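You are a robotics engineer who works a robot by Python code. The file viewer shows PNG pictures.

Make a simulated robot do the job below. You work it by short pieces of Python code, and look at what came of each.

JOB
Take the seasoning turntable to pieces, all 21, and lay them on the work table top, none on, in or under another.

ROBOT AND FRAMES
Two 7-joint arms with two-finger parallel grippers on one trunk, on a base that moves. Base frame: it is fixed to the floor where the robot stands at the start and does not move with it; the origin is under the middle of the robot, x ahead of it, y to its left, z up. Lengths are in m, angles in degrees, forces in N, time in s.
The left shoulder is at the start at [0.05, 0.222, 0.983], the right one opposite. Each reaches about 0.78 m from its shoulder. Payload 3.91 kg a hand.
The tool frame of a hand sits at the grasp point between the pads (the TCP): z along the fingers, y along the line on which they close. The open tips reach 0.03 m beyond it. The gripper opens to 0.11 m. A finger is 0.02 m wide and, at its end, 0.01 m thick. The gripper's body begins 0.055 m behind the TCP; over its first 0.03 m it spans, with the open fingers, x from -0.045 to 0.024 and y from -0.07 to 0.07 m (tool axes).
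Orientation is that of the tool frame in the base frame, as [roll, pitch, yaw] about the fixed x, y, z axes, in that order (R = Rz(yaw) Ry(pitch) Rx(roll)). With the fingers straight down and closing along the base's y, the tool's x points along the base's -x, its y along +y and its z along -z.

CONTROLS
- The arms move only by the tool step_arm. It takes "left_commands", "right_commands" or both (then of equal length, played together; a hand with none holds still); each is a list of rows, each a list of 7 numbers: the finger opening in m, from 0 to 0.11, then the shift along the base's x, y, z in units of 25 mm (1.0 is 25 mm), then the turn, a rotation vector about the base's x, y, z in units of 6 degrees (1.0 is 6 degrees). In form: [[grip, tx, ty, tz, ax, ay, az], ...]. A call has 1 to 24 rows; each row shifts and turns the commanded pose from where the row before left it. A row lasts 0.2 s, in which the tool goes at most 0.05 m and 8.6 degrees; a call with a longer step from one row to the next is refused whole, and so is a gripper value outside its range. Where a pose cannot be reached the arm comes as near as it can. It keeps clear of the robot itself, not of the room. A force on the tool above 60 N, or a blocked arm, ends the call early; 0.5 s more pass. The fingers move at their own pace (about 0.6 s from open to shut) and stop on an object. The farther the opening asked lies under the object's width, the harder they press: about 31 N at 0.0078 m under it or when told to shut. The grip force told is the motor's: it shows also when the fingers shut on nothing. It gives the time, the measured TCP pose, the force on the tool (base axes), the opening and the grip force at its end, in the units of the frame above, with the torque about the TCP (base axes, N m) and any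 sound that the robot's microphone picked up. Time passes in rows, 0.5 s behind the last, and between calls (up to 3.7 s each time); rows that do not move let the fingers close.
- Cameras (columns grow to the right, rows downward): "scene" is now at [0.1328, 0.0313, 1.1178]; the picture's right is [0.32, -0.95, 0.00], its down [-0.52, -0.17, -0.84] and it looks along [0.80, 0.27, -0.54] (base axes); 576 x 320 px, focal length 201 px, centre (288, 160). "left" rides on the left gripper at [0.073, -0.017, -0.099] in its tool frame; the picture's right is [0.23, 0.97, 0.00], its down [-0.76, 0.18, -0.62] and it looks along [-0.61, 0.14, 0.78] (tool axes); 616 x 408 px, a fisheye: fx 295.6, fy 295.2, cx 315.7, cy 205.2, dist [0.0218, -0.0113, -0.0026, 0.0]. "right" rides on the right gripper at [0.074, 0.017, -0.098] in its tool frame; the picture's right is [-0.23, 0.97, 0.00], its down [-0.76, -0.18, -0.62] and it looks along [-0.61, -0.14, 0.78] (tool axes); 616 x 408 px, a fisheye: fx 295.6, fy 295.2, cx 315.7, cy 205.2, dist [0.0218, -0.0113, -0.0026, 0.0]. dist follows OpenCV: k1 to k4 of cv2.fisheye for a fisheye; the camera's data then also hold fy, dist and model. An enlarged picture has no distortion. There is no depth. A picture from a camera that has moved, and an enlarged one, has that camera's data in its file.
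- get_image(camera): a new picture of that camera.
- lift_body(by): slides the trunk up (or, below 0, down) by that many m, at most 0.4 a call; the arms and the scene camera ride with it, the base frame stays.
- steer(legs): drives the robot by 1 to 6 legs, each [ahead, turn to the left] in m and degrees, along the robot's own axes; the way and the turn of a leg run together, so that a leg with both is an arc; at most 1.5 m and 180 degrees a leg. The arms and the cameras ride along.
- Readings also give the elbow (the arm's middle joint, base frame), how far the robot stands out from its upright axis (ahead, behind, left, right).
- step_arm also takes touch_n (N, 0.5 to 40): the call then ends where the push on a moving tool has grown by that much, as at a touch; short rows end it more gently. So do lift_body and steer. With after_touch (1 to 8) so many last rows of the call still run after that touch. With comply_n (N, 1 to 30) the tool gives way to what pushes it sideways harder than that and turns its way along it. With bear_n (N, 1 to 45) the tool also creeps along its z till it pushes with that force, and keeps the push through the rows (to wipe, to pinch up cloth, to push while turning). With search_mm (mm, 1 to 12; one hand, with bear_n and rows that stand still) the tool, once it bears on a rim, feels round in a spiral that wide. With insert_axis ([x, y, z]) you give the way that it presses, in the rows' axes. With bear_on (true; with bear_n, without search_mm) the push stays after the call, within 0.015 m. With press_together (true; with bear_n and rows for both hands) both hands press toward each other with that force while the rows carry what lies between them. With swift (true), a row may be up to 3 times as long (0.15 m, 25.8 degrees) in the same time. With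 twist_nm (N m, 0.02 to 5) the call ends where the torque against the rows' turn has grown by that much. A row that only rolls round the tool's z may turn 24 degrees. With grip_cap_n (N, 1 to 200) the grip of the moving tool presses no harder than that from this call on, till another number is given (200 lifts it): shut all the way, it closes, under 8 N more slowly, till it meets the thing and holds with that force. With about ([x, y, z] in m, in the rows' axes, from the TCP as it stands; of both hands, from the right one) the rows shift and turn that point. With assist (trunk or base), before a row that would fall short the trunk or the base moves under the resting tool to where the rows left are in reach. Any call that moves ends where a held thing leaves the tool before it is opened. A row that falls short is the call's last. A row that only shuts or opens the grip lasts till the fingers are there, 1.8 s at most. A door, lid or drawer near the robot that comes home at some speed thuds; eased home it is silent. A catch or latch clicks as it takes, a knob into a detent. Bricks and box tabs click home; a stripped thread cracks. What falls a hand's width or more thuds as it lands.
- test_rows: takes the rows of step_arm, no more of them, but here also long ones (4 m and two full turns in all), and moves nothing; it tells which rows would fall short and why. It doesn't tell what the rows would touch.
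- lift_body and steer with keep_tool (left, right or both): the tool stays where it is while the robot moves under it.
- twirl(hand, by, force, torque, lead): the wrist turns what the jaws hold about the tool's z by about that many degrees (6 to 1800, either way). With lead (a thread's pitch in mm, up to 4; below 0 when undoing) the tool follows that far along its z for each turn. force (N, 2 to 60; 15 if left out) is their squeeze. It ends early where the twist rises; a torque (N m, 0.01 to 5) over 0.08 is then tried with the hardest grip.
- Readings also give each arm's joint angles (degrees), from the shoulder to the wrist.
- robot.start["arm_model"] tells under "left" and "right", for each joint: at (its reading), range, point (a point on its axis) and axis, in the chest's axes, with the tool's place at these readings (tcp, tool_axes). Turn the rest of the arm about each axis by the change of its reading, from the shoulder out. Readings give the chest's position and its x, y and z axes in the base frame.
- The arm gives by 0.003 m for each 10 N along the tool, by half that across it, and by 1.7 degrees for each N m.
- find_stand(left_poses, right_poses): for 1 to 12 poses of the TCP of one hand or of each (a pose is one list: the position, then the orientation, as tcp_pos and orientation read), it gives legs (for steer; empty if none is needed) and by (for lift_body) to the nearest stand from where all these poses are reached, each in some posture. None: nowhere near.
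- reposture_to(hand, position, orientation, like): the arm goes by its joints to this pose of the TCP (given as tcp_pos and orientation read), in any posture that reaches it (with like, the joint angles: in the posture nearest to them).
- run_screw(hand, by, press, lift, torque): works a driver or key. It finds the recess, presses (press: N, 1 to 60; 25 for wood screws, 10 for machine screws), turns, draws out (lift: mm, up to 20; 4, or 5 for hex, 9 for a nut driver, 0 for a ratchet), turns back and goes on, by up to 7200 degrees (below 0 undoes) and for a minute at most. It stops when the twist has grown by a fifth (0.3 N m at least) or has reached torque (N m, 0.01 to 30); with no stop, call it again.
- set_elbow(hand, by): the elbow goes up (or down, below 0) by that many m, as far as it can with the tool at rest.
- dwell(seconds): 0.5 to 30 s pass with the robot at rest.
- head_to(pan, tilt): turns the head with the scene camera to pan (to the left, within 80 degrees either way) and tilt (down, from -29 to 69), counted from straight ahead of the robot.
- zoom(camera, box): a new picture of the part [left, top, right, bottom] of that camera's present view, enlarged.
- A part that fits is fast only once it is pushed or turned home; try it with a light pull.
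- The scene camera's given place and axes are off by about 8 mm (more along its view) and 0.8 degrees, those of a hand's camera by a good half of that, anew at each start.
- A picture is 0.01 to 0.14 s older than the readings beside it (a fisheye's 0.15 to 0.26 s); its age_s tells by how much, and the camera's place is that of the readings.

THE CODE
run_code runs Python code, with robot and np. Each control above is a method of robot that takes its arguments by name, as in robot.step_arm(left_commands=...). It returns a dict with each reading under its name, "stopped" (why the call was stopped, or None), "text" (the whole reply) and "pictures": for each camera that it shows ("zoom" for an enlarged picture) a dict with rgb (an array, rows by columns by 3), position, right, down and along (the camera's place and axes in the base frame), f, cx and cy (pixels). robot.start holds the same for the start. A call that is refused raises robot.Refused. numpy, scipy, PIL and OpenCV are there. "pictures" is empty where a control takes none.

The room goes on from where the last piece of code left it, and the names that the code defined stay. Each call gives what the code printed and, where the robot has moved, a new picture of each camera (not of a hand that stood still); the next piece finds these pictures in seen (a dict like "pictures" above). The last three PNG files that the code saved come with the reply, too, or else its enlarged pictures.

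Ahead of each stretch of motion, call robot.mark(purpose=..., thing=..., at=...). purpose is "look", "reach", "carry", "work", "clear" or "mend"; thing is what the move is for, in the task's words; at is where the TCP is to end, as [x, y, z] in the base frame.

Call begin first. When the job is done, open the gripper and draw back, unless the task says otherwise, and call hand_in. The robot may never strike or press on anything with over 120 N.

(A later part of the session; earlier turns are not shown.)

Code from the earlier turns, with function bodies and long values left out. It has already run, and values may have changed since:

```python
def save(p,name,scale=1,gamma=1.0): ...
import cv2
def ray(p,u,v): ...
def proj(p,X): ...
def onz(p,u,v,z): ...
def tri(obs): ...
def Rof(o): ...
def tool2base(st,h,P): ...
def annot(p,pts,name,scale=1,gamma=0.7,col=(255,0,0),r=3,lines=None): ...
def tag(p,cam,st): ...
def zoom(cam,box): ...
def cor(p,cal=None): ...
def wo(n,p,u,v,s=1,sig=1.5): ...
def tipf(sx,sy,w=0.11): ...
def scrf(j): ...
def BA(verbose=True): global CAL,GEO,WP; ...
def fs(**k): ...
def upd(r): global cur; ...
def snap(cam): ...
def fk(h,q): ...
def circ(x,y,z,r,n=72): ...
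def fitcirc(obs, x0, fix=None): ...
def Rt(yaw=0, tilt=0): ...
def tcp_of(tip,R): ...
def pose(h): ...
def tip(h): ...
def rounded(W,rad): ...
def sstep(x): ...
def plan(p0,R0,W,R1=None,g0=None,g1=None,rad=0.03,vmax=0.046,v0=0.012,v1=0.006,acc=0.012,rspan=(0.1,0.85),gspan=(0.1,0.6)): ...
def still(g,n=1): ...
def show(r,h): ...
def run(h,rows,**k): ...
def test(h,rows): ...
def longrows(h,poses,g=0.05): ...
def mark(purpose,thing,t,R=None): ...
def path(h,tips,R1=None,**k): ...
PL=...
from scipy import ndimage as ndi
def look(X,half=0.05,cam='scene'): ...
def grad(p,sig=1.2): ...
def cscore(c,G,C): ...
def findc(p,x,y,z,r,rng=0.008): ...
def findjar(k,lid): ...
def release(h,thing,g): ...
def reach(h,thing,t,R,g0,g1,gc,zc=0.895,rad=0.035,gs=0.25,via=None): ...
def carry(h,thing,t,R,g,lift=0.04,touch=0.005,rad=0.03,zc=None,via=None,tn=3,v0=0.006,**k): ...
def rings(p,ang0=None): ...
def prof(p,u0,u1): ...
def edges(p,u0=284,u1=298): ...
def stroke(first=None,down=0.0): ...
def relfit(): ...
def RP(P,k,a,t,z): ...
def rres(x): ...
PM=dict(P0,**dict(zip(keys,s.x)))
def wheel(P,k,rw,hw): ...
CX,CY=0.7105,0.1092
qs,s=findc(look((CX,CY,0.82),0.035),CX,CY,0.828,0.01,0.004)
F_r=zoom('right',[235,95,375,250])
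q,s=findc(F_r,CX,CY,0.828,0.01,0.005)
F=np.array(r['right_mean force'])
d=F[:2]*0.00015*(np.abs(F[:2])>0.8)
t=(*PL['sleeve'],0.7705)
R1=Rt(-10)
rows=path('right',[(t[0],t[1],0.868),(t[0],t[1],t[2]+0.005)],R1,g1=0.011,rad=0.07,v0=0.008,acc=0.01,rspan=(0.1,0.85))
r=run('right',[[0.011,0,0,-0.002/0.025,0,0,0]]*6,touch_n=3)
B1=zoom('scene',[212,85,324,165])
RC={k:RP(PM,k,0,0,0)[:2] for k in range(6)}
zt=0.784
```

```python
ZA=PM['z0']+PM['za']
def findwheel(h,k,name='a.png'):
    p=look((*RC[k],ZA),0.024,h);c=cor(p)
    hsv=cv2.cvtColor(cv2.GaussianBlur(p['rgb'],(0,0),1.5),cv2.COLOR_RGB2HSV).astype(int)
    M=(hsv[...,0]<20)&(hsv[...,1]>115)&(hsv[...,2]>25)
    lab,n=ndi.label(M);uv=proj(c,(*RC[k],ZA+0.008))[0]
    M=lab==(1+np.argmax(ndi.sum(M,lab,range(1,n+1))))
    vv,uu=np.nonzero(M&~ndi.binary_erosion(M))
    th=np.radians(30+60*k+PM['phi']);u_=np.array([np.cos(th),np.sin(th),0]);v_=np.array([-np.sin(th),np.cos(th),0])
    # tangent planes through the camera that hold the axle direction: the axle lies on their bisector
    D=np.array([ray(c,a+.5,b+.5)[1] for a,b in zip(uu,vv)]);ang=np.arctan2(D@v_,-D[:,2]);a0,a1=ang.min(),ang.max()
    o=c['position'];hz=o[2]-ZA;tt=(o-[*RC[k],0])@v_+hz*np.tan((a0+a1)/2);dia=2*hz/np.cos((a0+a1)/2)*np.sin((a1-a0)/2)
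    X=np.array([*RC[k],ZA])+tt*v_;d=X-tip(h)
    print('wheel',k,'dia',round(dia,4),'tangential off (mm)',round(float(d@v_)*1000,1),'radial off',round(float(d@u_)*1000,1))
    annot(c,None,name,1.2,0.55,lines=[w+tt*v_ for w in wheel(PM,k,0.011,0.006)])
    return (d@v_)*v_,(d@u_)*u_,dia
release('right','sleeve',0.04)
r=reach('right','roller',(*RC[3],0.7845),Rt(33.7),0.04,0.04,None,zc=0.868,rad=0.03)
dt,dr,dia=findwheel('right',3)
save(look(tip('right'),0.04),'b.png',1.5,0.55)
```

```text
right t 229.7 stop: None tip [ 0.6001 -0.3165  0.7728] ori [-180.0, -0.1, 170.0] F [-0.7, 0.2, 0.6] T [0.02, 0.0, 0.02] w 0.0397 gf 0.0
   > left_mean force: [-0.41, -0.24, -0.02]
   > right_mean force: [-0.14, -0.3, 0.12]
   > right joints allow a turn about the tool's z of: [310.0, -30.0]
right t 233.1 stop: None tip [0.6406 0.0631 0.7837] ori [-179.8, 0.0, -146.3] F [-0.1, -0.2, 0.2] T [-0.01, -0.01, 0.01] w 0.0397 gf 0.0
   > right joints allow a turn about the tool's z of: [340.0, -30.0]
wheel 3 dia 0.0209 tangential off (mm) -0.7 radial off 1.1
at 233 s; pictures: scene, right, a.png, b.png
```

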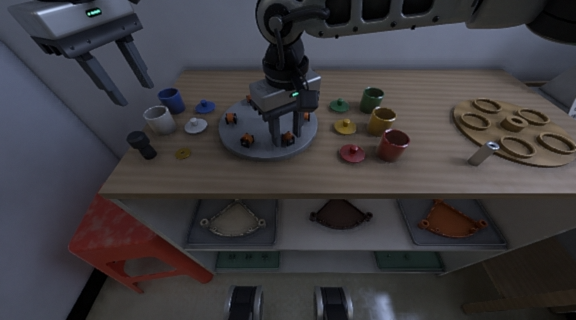

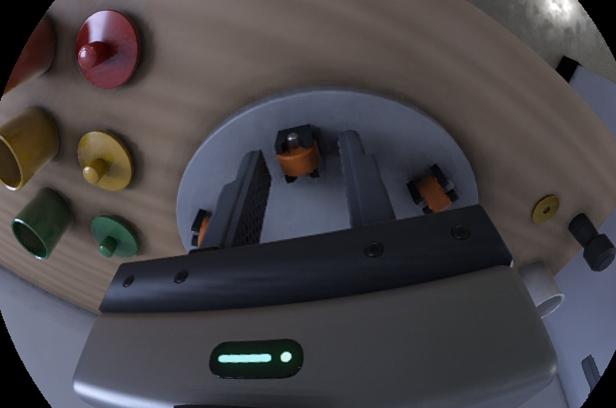

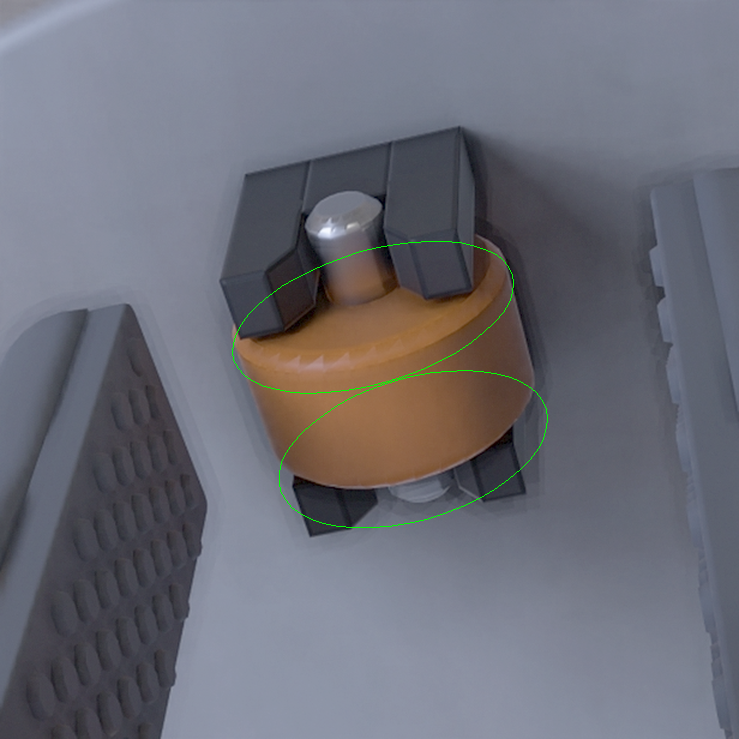

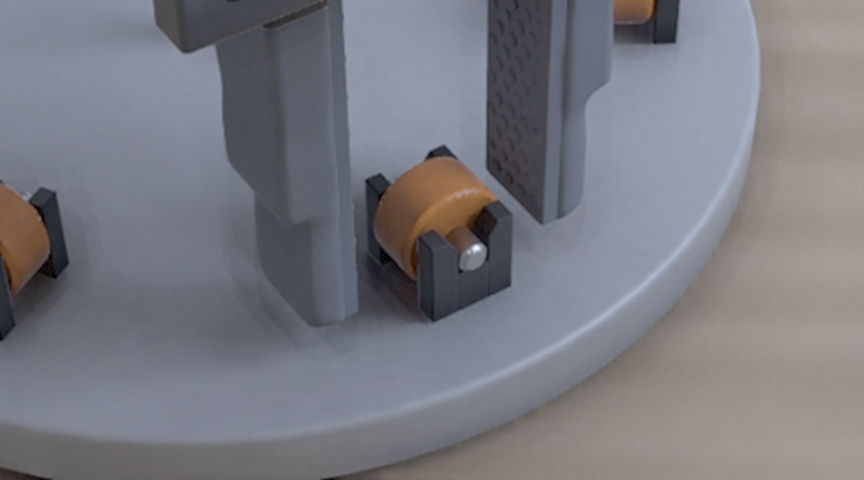

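```python
def takewheel(h,d,lift=0.022):
    r=run(h,[[0.032,d[0]/.025,d[1]/.025,0,0,0,0]]+still(0.0165,3))
    assert 0.0185<r[h+'_gripper_width']<0.024
    z0=tip(h)[2]
    mark('carry','roller',tip(h)+[0,0,lift],pose(h)[1])
    r=run(h,[[0.0165,0,0,x/25,0,0,0] for x in(2,5,5,5,5)],touch_n=7)
    return r,z0
r,z0=takewheel('right',dt+2*dr)
save(zoom('right',[250,100,360,210]),'a.png',1.2,0.55)
save(look(tip('right'),0.04),'b.png',1.5,0.55)
```

```text
right t 234.2 stop: None tip [0.6393 0.0612 0.7836] ori [-179.5, 0.1, -146.4] F [2.2, -2.2, 0.8] T [-0.07, -0.07, 0.02] w 0.021 gf 18.1
   > left_mean force: [0.23, -0.39, 0.29]
   > right_mean force: [2.18, -2.14, 0.29]
   > right joints allow a turn about the tool's z of: [340.0, -30.0]
right t 235.6 stop: None tip [0.6372 0.0631 0.8065] ori [-179.7, 0.1, -146.3] F [0.4, -0.3, -1.0] T [-0.02, -0.01, -0.02] w 0.021 gf 18.1
   > right joints allow a turn about the tool's z of: [340.0, -30.0]
at 236 s; pictures: scene, right, a.png, b.png
```

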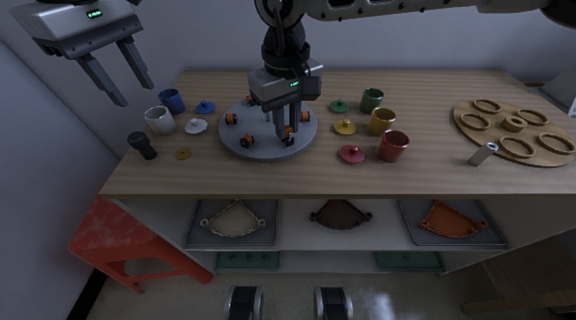

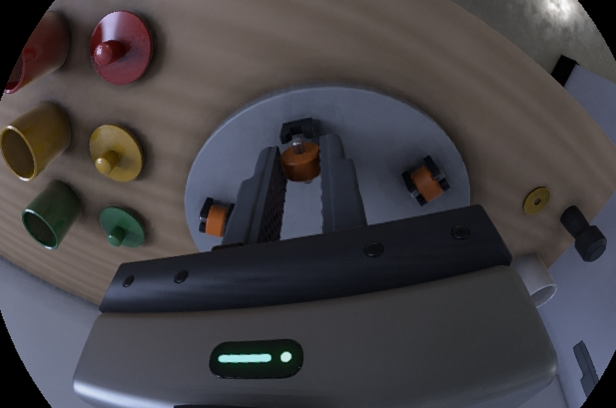

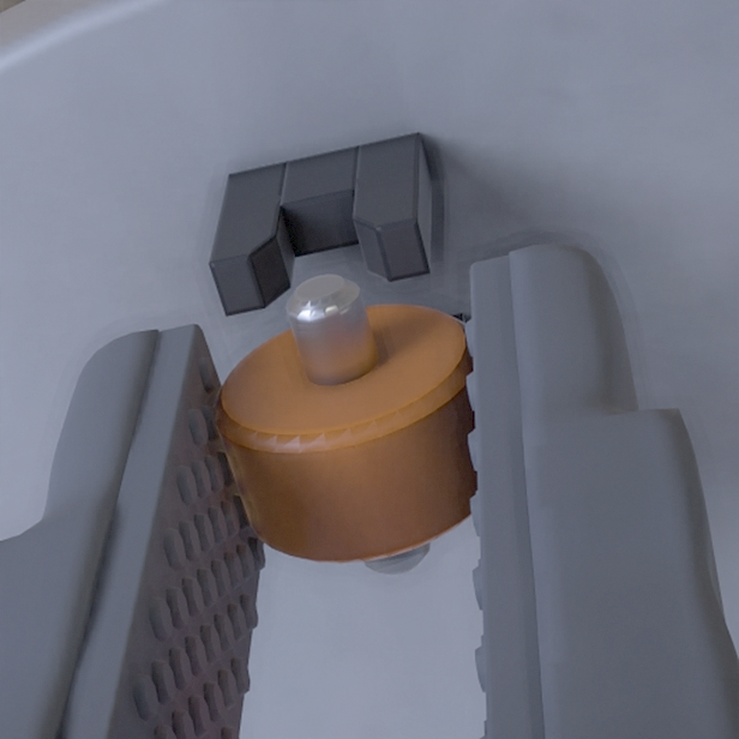

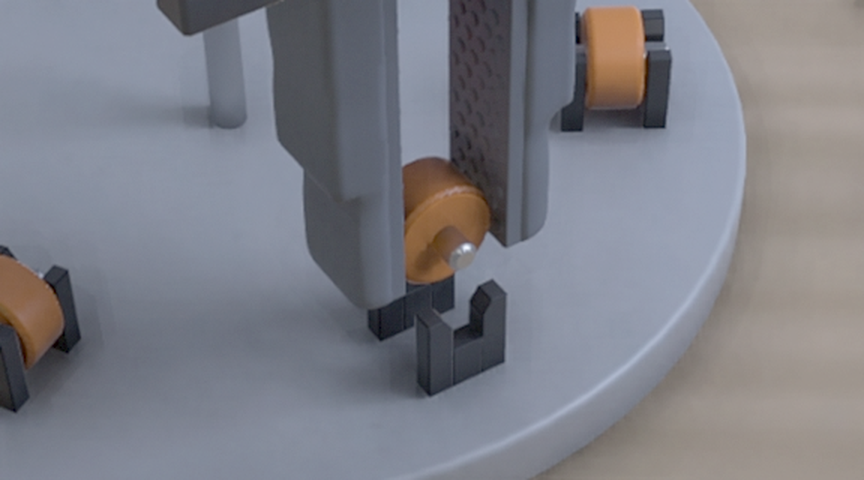

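```python
def putwheel(h,xy,R1,z0,zc=0.848,rad=0.04):
    t=(*xy,z0-0.019);t0=tip(h);mark('carry','roller',t,R1)
    rows=path(h,[(t0[0],t0[1],zc),(t[0],t[1],zc),(t[0],t[1],t[2]+0.005)],R1,g1=0.0165,rad=rad,v0=0.008,rspan=(0.08,0.88))
    r=run(h,rows);assert not r['stopped']
    return run(h,[[0.0165,0,0,-0.0018/0.025,0,0,0]]*6,touch_n=2.5)
r=putwheel('right',(0.60,-0.238),Rt(0),z0)
release('right','roller',0.036)
save(zoom('right',[240,90,370,220]),'a.png',1.2,0.55)
save(look(tip('right'),0.05),'b.png',1.5,0.55)
```

```text
right t 238.4 stop: None tip [ 0.6001 -0.2386  0.769 ] ori [179.7, -0.1, -179.9] F [-0.1, 0.2, 0.1] T [0.02, -0.01, 0.05] w 0.021 gf 17.9
   > right joints allow a turn about the tool's z of: [300.0, -30.0]
right t 239.8 stop: stopped in row 4 (right hand): the force on the tool changed by as much as was asked; the commanded pose now lies on the row's line, as far along as the tool got tip [ 0.5995 -0.2379  0.7654] ori [179.7, -0.1, -179.9] F [1.1, -0.2, 0.3] T [0.02, -0.01, 0.03] w 0.021 gf 17.9
   > right joints allow a turn about the tool's z of: [300.0, -30.0]
   > stopped in row 4 (right hand): the force on the tool changed by as much as was asked; the commanded pose now lies on the row's line, as far along as the tool got
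right t 240.1 stop: None tip [ 0.5995 -0.2379  0.7654] ori [179.7, -0.1, -179.9] F [0.3, 0.5, 0.1] T [0.01, -0.03, 0.0] w 0.0361 gf 0.1
   > left_mean force: [-0.36, 0.0, -0.07]
   > right_mean force: [0.31, 0.25, -0.01]
   > right joints allow a turn about the tool's z of: [300.0, -30.0]
at 240 s; pictures: scene, right, a.png, b.png
```

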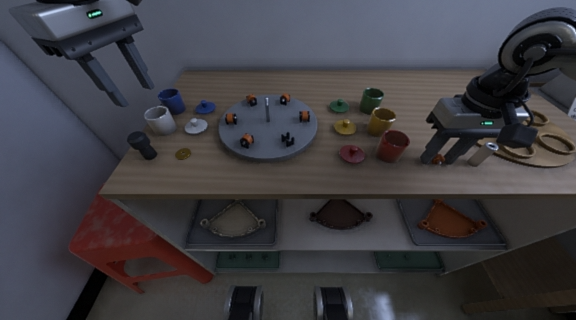

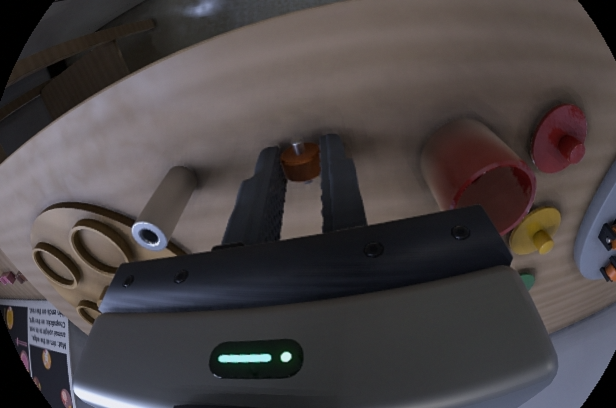

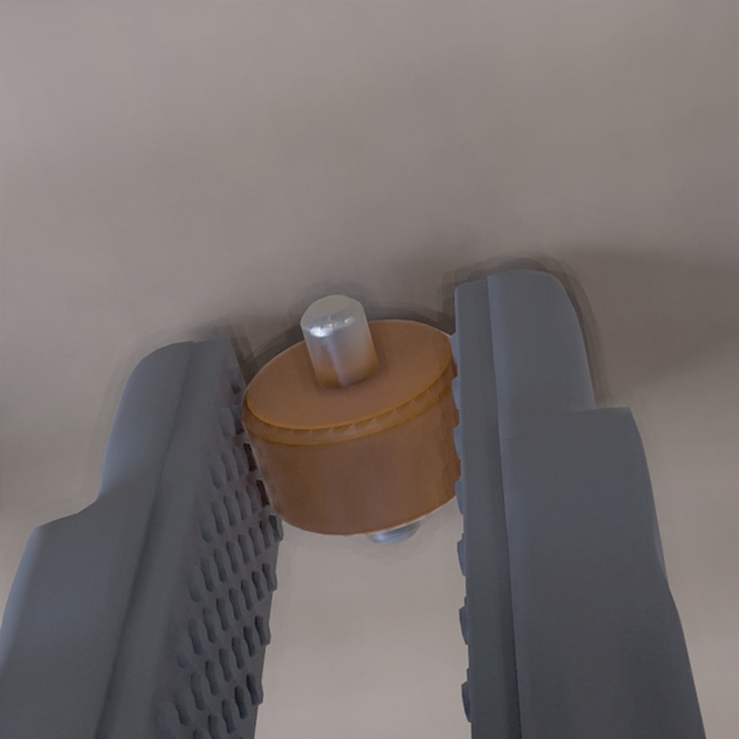

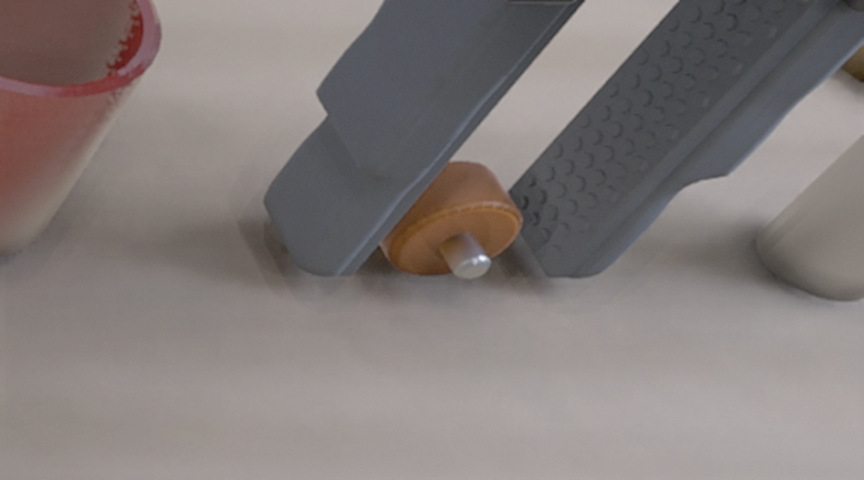

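```python
r=reach('right','roller',(*RC[4],0.7845),Rt(-86.3),0.036,0.04,None,zc=0.85,rad=0.03)
dt,dr,dia=findwheel('right',4)
annot(cor(look((0.6,-0.24,0.77),0.06)),[[0.5995,-0.238,0.77]],'b.png',1.5,0.6)
```

```text
right t 244.2 stop: None tip [0.7151 0.0234 0.7851] ori [-179.9, 0.4, 93.6] F [-0.4, -0.2, 0.0] T [0.01, -0.03, 0.01] w 0.04 gf 0.1
   > right joints allow a turn about the tool's z of: [220.0, -140.0]
wheel 4 dia 0.021 tangential off (mm) 0.7 radial off -1.0
at 244 s; pictures: scene, right, a.png, b.png
```

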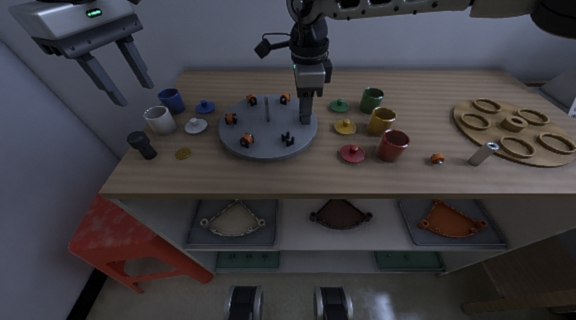

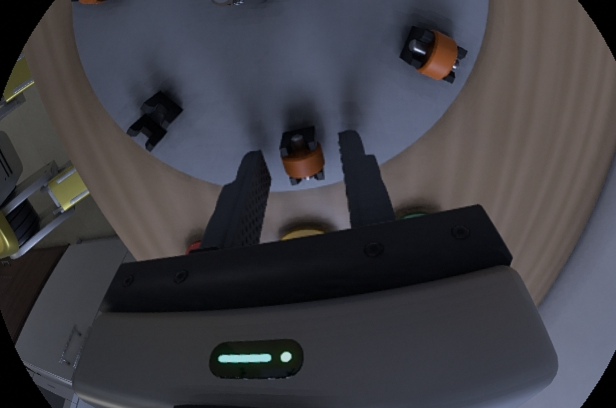

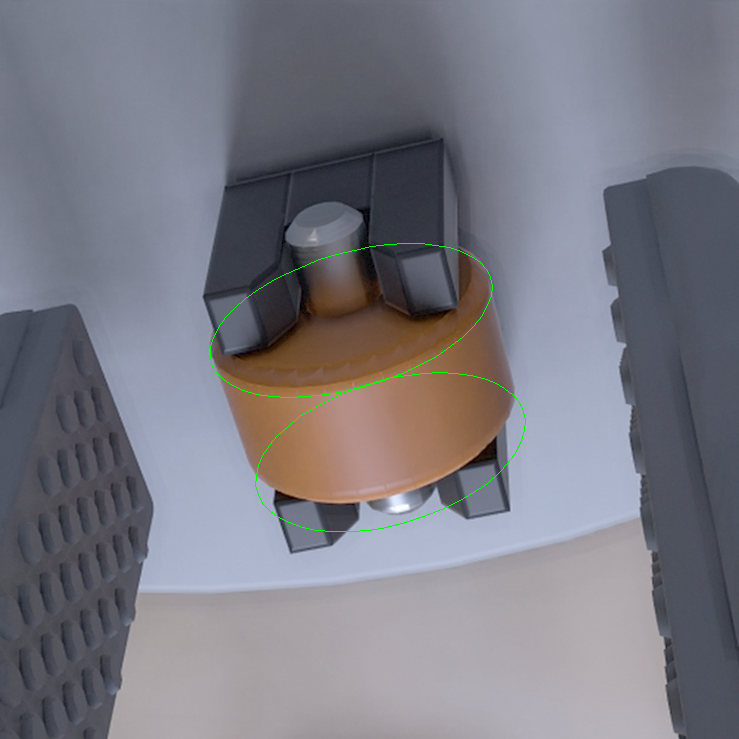

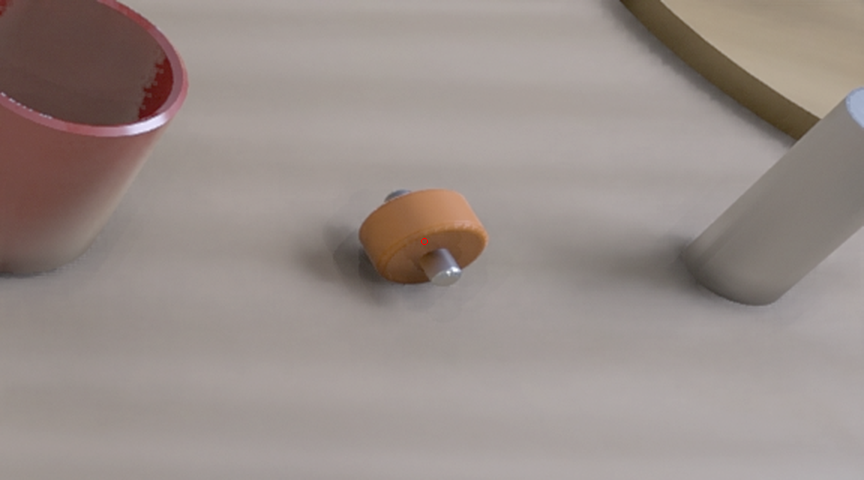

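```python
ty=pose('right')[1][:,1]
r,z0=takewheel('right',dt-0.0005*ty+2*dr)
assert not r['stopped']
r=putwheel('right',(0.67,-0.238),Rt(-12),z0)
release('right','roller',0.036)
r=reach('right','roller',(*RC[5],0.7845),Rt(-26.3),0.036,0.04,None,zc=0.85,rad=0.03)
dt,dr,dia=findwheel('right',5)
annot(cor(look((0.65,-0.24,0.77),0.07)),[[0.5995,-0.238,0.77],[0.67,-0.238,0.77]],'b.png',1.5,0.6)
```

```text
right t 245.3 stop: None tip [0.715  0.0251 0.7835] ori [-179.6, 0.2, 93.6] F [-4.3, -2.4, 0.7] T [-0.09, 0.05, -0.01] w 0.0211 gf 17.7
   > left_mean force: [-0.16, -0.2, -0.29]
   > right_mean force: [-2.63, -2.91, 0.5]
   > right joints allow a turn about the tool's z of: [220.0, -140.0]
right t 246.7 stop: None tip [0.7164 0.0264 0.8069] ori [-179.8, -0.1, 93.6] F [0.2, 0.0, 0.2] T [0.03, -0.02, 0.02] w 0.0211 gf 18.2
   > right joints allow a turn about the tool's z of: [220.0, -140.0]
right t 250.2 stop: None tip [ 0.6696 -0.2394  0.7696] ori [-179.9, 0.0, 167.9] F [0.8, -0.1, -0.2] T [0.03, 0.01, -0.02] w 0.0211 gf 18.3
   > right joints allow a turn about the tool's z of: [300.0, -40.0]
right t 251.4 stop: stopped in row 4 (right hand): the force on the tool changed by as much as was asked; the commanded pose now lies on the row's line, as far along as the tool got tip [ 0.6697 -0.2402  0.7664] ori [-179.9, 0.0, 167.9] F [0.0, 0.6, 0.3] T [0.01, 0.02, 0.01] w 0.0211 gf 18.8
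   > right joints allow a turn about the tool's z of: [300.0, -40.0]
   > stopped in row 4 (right hand): the force on the tool changed by as much as was asked; the commanded pose now lies on the row's line, as far along as the tool got
right t 251.8 stop: None tip [ 0.6697 -0.2403  0.7663] ori [-179.9, 0.0, 167.9] F [-0.6, -1.1, -0.4] T [0.01, 0.02, 0.01] w 0.0361 gf 0.1
   > left_mean force: [-0.34, -0.02, 0.11]
   > right_mean force: [-0.15, -0.19, 0.3]
   > right joints allow a turn about the tool's z of: [300.0, -40.0]
right t 254.7 stop: None tip [0.7872 0.0742 0.7831] ori [179.9, 0.5, 153.8] F [0.8, -0.3, 0.3] T [0.0, -0.01, 0.0] w 0.04 gf 0.0
   > right joints allow a turn about the tool's z of: [290.0, -60.0]
wheel 5 dia 0.0207 tangential off (mm) -3.3 radial off 0.7
at 255 s; pictures: scene, right, a.png, b.png
```

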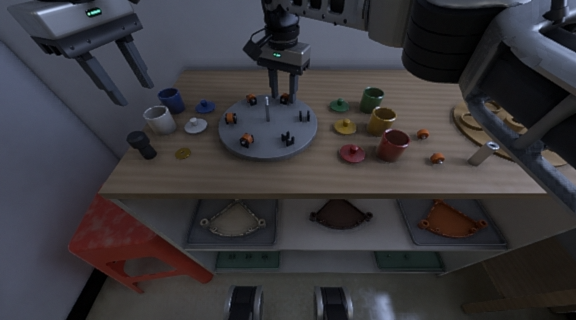

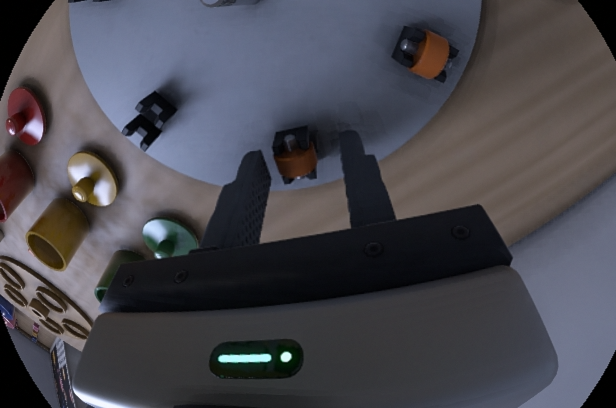

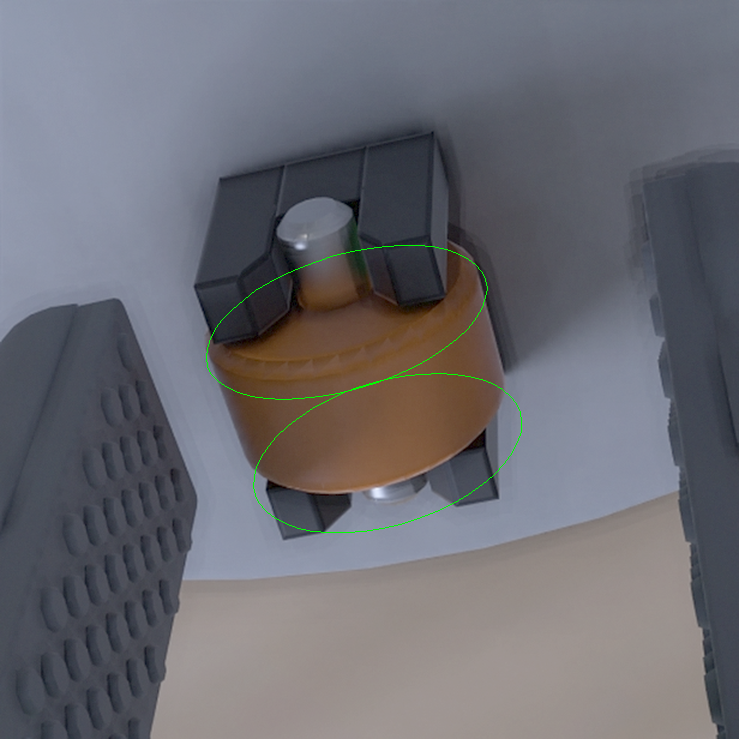

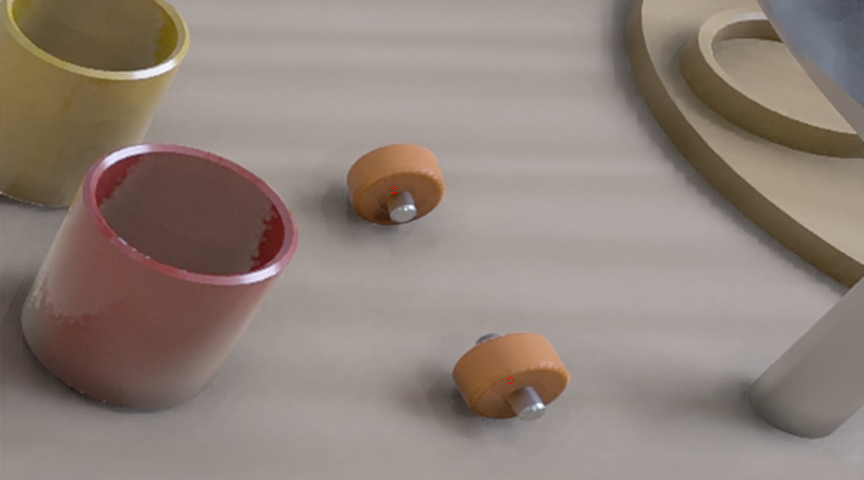

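```python
r,z0=takewheel('right',dt-0.002*np.array([np.cos(np.radians(-26.3)),np.sin(np.radians(-26.3)),0])+dr)
assert not r['stopped']
r=putwheel('right',(0.74,-0.238),Rt(-15),z0)
t0=tip('right');t=(0.66,-0.26,0.93);mark('clear','roller',t,Rt(-15))
r=run('right',still(0.036,1))
r=run('right',path('right',[(t0[0],t0[1],0.86),t],Rt(-15),g0=0.036,g1=0.08,gspan=(0.35,1),rad=0.04))
annot(cor(look((0.67,-0.24,0.77),0.08)),[[0.5995,-0.238,0.77],[0.67,-0.238,0.77],[0.74,-0.238,0.77]],'b.png',1.5,0.6)
print(test('left',longrows('left',[((*RC[1],.85),Rt(93.7)),((*RC[1],zt),Rt(93.7)),((.59,.222,.82),Rt(15)),((.59,.222,.765),Rt(15)),((*RC[2],.83),Rt(-26.3)),((*RC[2],zt),Rt(-26.3)),((.572,.16,.82),Rt(-10)),((.572,.16,.765),Rt(-10)),((*RC[0],.87),Rt(33.7)),((*RC[0],zt),Rt(33.7)),((.828,.218,.82),Rt(20)),((.828,.218,.765),Rt(20))])))
```

```text
right t 255.8 stop: None tip [0.7854 0.072  0.7831] ori [179.8, 0.6, 153.9] F [0.7, -0.5, 0.5] T [-0.01, 0.01, 0.01] w 0.0211 gf 18.1
   > left_mean force: [-0.23, -0.39, -0.53]
   > right_mean force: [0.11, 0.31, 0.29]
   > right joints allow a turn about the tool's z of: [290.0, -60.0]
right t 257.2 stop: None tip [0.7831 0.0728 0.8057] ori [179.8, 0.5, 153.9] F [1.0, 0.2, 0.1] T [0.03, 0.02, 0.01] w 0.0211 gf 18.5
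   > right joints allow a turn about the tool's z of: [290.0, -60.0]
right t 260.0 stop: None tip [ 0.7406 -0.2398  0.7702] ori [-179.8, -0.4, 165.0] F [-0.4, 0.4, -0.1] T [0.0, 0.02, 0.01] w 0.0211 gf 18.0
   > right joints allow a turn about the tool's z of: [310.0, -30.0]
right t 261.5 stop: stopped in row 5 (right hand): the force on the tool changed by as much as was asked; the commanded pose now lies on the row's line, as far along as the tool got tip [ 0.7405 -0.2395  0.7651] ori [-179.8, -0.4, 165.0] F [0.1, 0.8, 0.3] T [0.02, 0.0, 0.01] w 0.0211 gf 18.8
   > right joints allow a turn about the tool's z of: [310.0, -30.0]
   > stopped in row 5 (right hand): the force on the tool changed by as much as was asked; the commanded pose now lies on the row's line, as far along as the tool got
right t 262.0 stop: None tip [ 0.7405 -0.2394  0.765 ] ori [-179.8, -0.4, 165.0] F [0.2, -1.1, -0.2] T [-0.01, 0.0, -0.02] w 0.036 gf 0.1
   > left_mean force: [-0.22, -0.17, 0.01]
   > right_mean force: [-0.14, -0.07, 0.29]
   > right joints allow a turn about the tool's z of: [310.0, -30.0]
right t 263.9 stop: None tip [ 0.6602 -0.2612  0.9301] ori [179.9, 0.3, 164.9] F [0.3, 0.9, -1.0] T [-0.04, 0.02, -0.04] w 0.0798 gf 0.1
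   > right joints allow a turn about the tool's z of: [310.0, -40.0]
every row is in reach
at 264 s; pictures: scene, right, b.png
```

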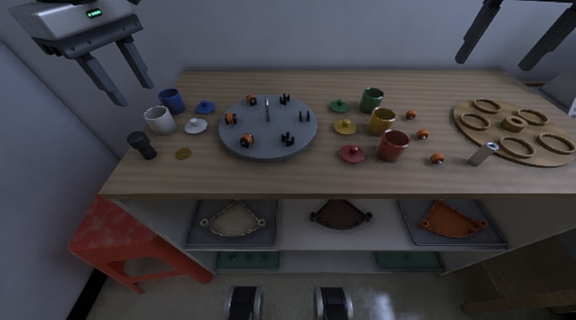

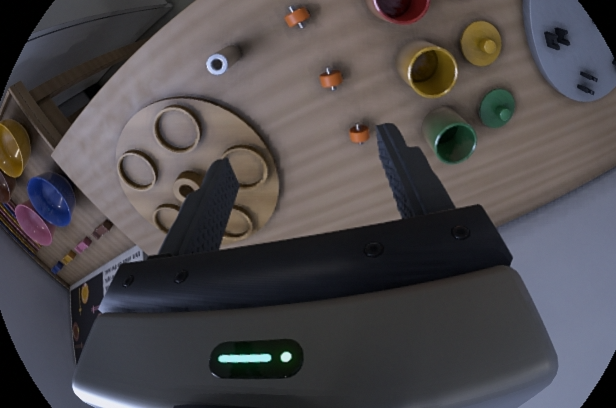

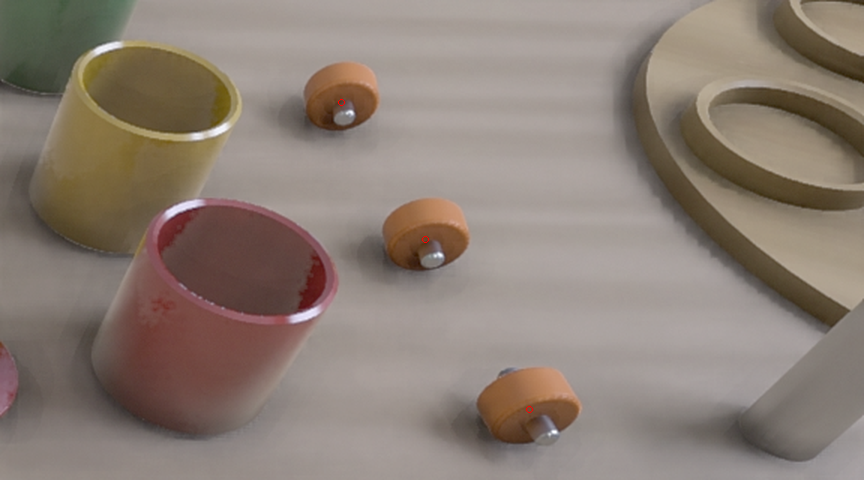

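```python
t=(*RC[1],0.7845);mark('reach','roller',t,Rt(93.7))
r=run('left',path('left',[(t[0],t[1],0.85),t],Rt(93.7),g1=0.04,rad=0.04,rspan=(0.0,0.75)))
dt,dr,dia=findwheel('left',1)
print(test('left',longrows('left',[((*RC[1],.825),Rt(93.7)),((.83,.215,.825),Rt(50)),((.83,.215,.765),Rt(50))])))
```

```text
left t 265.9 stop: None tip [0.7063 0.1931 0.7855] ori [-180.0, 0.0, -86.2] F [0.3, 0.4, 0.0] T [0.02, 0.0, 0.03] w 0.0399 gf 0.0
   > left joints allow a turn about the tool's z of: [140.0, -200.0]
wheel 1 dia 0.0213 tangential off (mm) 2.1 radial off 0.9
every row is in reach
at 266 s; pictures: scene, left, a.png
```

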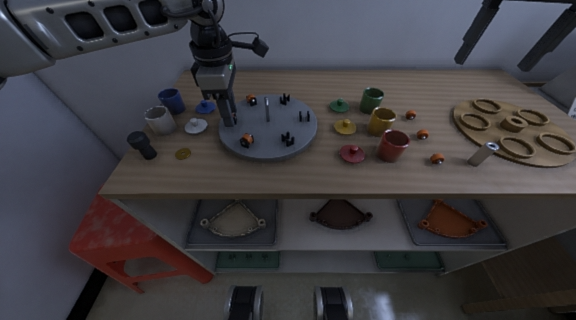

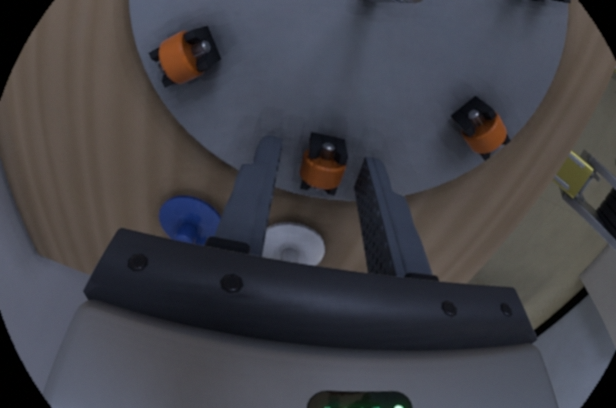

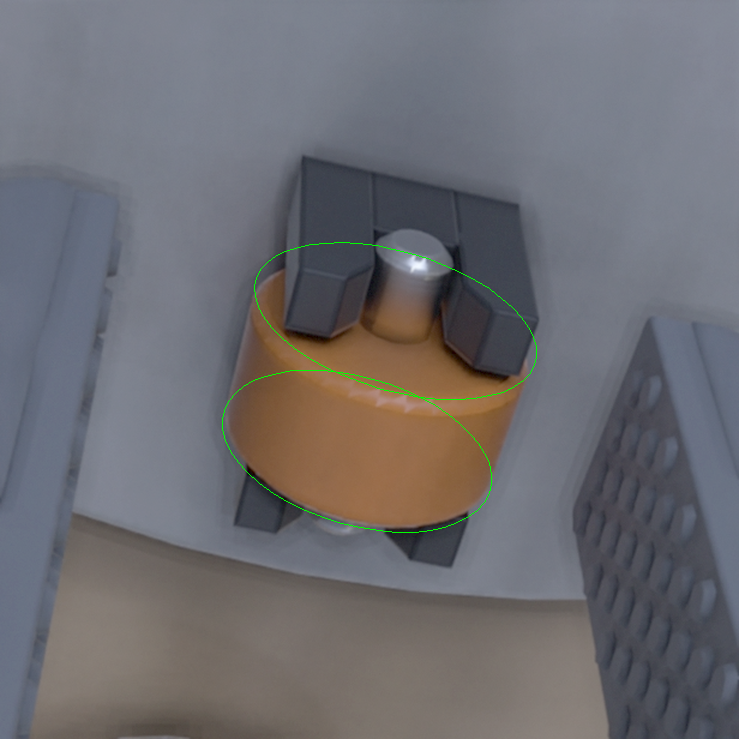

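```python
r,z0=takewheel('left',dt+dr)
assert not r['stopped']
r=putwheel('left',(0.83,0.213),Rt(45),z0,zc=0.825,rad=0.03)
release('left','roller',0.036)
r=reach('left','roller',(*RC[0],0.7845),Rt(33.7),0.036,0.04,None,zc=0.825,rad=0.025)
dt,dr,dia=findwheel('left',0)
```

```text
left t 266.9 stop: None tip [0.7039 0.194  0.7857] ori [180.0, -0.2, -86.3] F [2.6, -0.4, 0.1] T [-0.03, -0.06, -0.01] w 0.021 gf 18.4
   > left_mean force: [2.69, -1.41, -0.51]
   > right_mean force: [0.53, 0.45, 0.24]
   > left joints allow a turn about the tool's z of: [140.0, -200.0]
left t 268.3 stop: None tip [0.7023 0.1941 0.8071] ori [179.7, 0.0, -86.3] F [0.0, 1.0, 0.1] T [0.04, -0.01, 0.0] w 0.021 gf 18.0
   > left joints allow a turn about the tool's z of: [140.0, -200.0]
left t 270.8 stop: None tip [0.8289 0.2124 0.7708] ori [-179.9, 0.0, -134.9] F [0.2, -0.6, 0.1] T [0.01, 0.0, -0.02] w 0.021 gf 18.1
   > left joints allow a turn about the tool's z of: [60.0, -280.0]
left t 272.2 stop: stopped in row 5 (left hand): the force on the tool changed by as much as was asked; the commanded pose now lies on the row's line, as far along as the tool got tip [0.8292 0.212  0.7665] ori [-179.9, 0.0, -134.9] F [0.6, 0.0, 0.8] T [-0.02, 0.0, 0.0] w 0.021 gf 18.5
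   > left joints allow a turn about the tool's z of: [60.0, -280.0]
   > stopped in row 5 (left hand): the force on the tool changed by as much as was asked; the commanded pose now lies on the row's line, as far along as the tool got
left t 272.8 stop: None tip [0.8292 0.2119 0.7665] ori [-179.9, 0.0, -134.9] F [-0.5, 0.4, 0.3] T [-0.03, -0.02, 0.01] w 0.0359 gf 0.1
   > left_mean force: [-0.22, -0.03, 0.15]
   > right_mean force: [0.03, -0.28, 0.02]
   > left joints allow a turn about the tool's z of: [60.0, -280.0]
left t 274.3 stop: None tip [0.7815 0.1582 0.7852] ori [179.9, -0.1, -146.2] F [1.4, 0.0, 0.2] T [-0.02, -0.03, 0.0] w 0.0398 gf 0.0
   > left joints allow a turn about the tool's z of: [70.0, -270.0]
wheel 0 dia 0.0211 tangential off (mm) -0.8 radial off -1.4
at 274 s; pictures: scene, left, a.png
```

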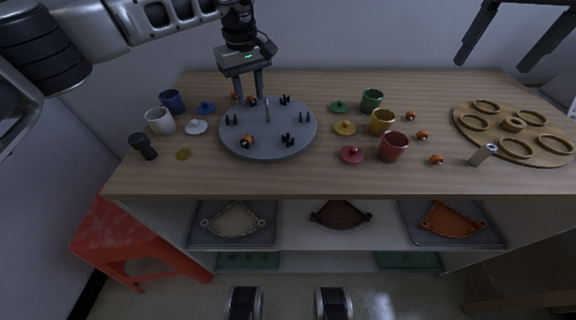

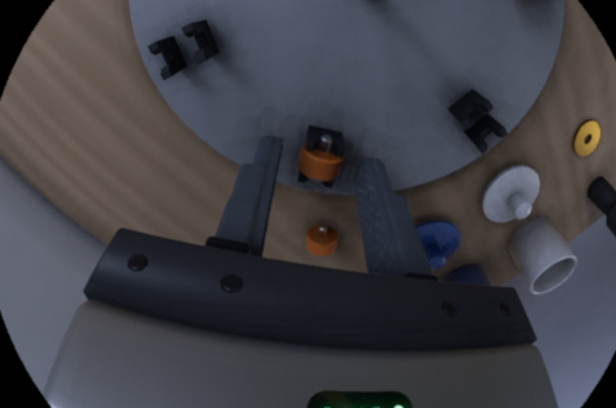

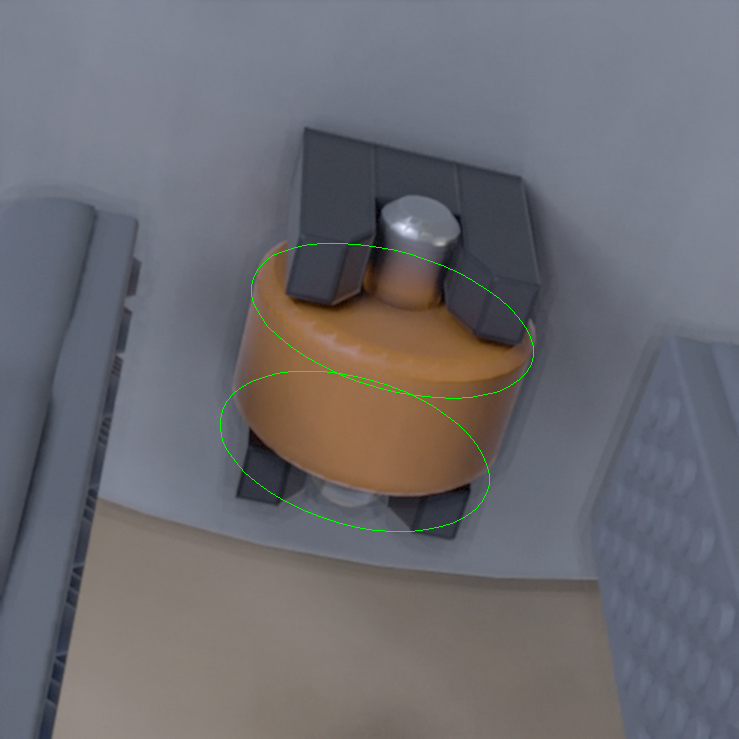

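```python
r,z0=takewheel('left',dt+1.8*dr)
assert not r['stopped']
r=putwheel('left',(0.595,0.222),Rt(0),z0,zc=0.825,rad=0.03)
release('left','roller',0.036)
r=reach('left','roller',(*RC[2],0.7845),Rt(-26.3),0.036,0.04,None,zc=0.825,rad=0.025)
dt,dr,dia=findwheel('left',2)
```

```text
left t 275.4 stop: None tip [0.7805 0.156  0.7843] ori [179.9, 0.0, -146.1] F [0.6, 0.2, -0.3] T [0.04, 0.01, 0.01] w 0.0209 gf 18.2
   > left_mean force: [0.69, 0.24, 0.34]
   > right_mean force: [0.14, -0.15, 0.09]
   > left joints allow a turn about the tool's z of: [70.0, -270.0]
left t 276.9 stop: None tip [0.7794 0.1566 0.8067] ori [-180.0, 0.1, -146.2] F [-0.3, 0.0, -0.5] T [0.0, -0.01, -0.01] w 0.0209 gf 18.7
   > left joints allow a turn about the tool's z of: [70.0, -270.0]
left t 279.4 stop: None tip [0.5963 0.2211 0.7711] ori [-179.9, -0.3, 179.8] F [-1.2, 0.2, 0.2] T [0.04, 0.03, -0.01] w 0.0209 gf 18.0
   > left joints allow a turn about the tool's z of: [60.0, -280.0]
left t 280.6 stop: stopped in row 4 (left hand): the force on the tool changed by as much as was asked; the commanded pose now lies on the row's line, as far along as the tool got tip [0.5948 0.2224 0.7673] ori [-179.9, -0.3, 179.9] F [-1.1, 0.2, 0.8] T [0.03, 0.02, 0.01] w 0.0209 gf 17.6
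   > left joints allow a turn about the tool's z of: [60.0, -280.0]
   > stopped in row 4 (left hand): the force on the tool changed by as much as was asked; the commanded pose now lies on the row's line, as far along as the tool got
left t 281.1 stop: None tip [0.5948 0.2224 0.7672] ori [-179.9, -0.3, 179.9] F [0.3, -0.2, -0.1] T [-0.02, 0.01, -0.04] w 0.0363 gf 0.1
   > left_mean force: [0.0, 0.13, 0.1]
   > right_mean force: [-0.2, 0.0, 0.13]
   > left joints allow a turn about the tool's z of: [60.0, -280.0]
left t 283.1 stop: None tip [0.6351 0.1447 0.7833] ori [180.0, -0.2, 153.3] F [-0.5, -0.7, -0.4] T [-0.02, -0.03, 0.0] w 0.0404 gf 0.1
   > left joints allow a turn about the tool's z of: [40.0, -300.0]
wheel 2 dia 0.0213 tangential off (mm) -3.1 radial off 1.6
at 283 s; pictures: scene, left, a.png
```

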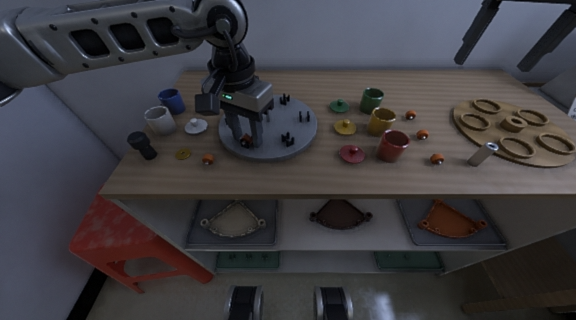

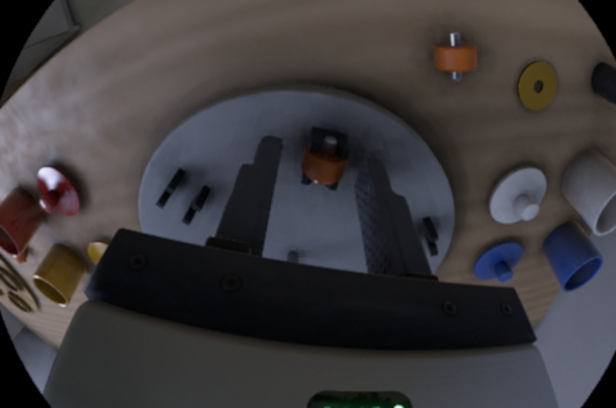

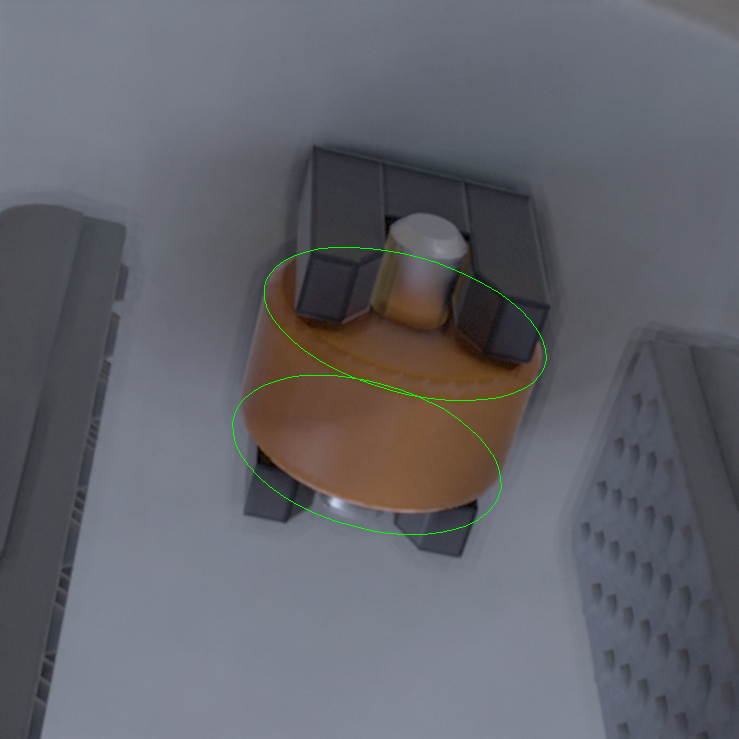

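```python
r,z0=takewheel('left',0.9*dt+1.3*dr)
assert not r['stopped']
r=putwheel('left',(0.569,0.163),Rt(-5),z0,zc=0.818,rad=0.025)
t0=tip('left');t=(0.58,0.27,0.95);mark('clear','roller',t,Rt(-5))
r=run('left',still(0.036,1))
r=run('left',path('left',[(t0[0],t0[1],0.86),t],Rt(-5),g0=0.036,g1=0.08,gspan=(0.35,1),rad=0.04))
Z1=zoom('scene',[115,75,330,195]);save(Z1,'a.png',2.4,0.6)
Z2=zoom('scene',[320,70,576,195]);save(Z2,'b.png',2.4,0.6)
save(snap('left'),'c.png',2,0.6)
```

```text
left t 284.2 stop: None tip [0.6359 0.1477 0.7837] ori [-179.6, 0.3, 153.6] F [0.0, -4.6, 2.0] T [-0.12, 0.01, -0.06] w 0.0211 gf 18.0
   > left_mean force: [-0.24, -4.1, 1.4]
   > right_mean force: [0.16, 0.07, -0.03]
   > left joints allow a turn about the tool's z of: [30.0, -300.0]
left t 285.7 stop: None tip [0.6342 0.1486 0.8065] ori [179.9, 0.0, 153.7] F [-0.2, -1.3, 0.7] T [0.01, 0.0, 0.0] w 0.0211 gf 18.3
   > left joints allow a turn about the tool's z of: [40.0, -300.0]
left t 287.3 stop: None tip [0.5688 0.1627 0.7694] ori [179.9, 0.3, 174.8] F [1.3, 0.9, 0.7] T [-0.01, 0.03, 0.01] w 0.0211 gf 18.1
   > left joints allow a turn about the tool's z of: [70.0, -270.0]
left t 288.6 stop: stopped in row 4 (left hand): the force on the tool changed by as much as was asked; the commanded pose now lies on the row's line, as far along as the tool got tip [0.5689 0.1633 0.766 ] ori [179.9, 0.3, 174.8] F [-0.6, 1.1, -0.1] T [0.02, 0.03, -0.01] w 0.0211 gf 17.7
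   > left joints allow a turn about the tool's z of: [70.0, -270.0]
   > stopped in row 4 (left hand): the force on the tool changed by as much as was asked; the commanded pose now lies on the row's line, as far along as the tool got
left t 289.2 stop: None tip [0.5689 0.1633 0.7659] ori [179.9, 0.3, 174.8] F [-0.1, -0.2, 0.6] T [0.01, 0.01, 0.02] w 0.0359 gf 0.0
   > left_mean force: [-0.13, -0.01, -0.03]
   > right_mean force: [0.05, -0.02, 0.14]
   > left joints allow a turn about the tool's z of: [70.0, -270.0]
left t 291.3 stop: None tip [0.5819 0.2699 0.9517] ori [-179.8, -0.1, 175.3] F [-0.1, -0.4, 0.6] T [0.01, 0.04, 0.01] w 0.08 gf 0.0
   > left joints allow a turn about the tool's z of: [50.0, -310.0]
at 291 s; pictures: scene, left, a.png, b.png, c.png
```

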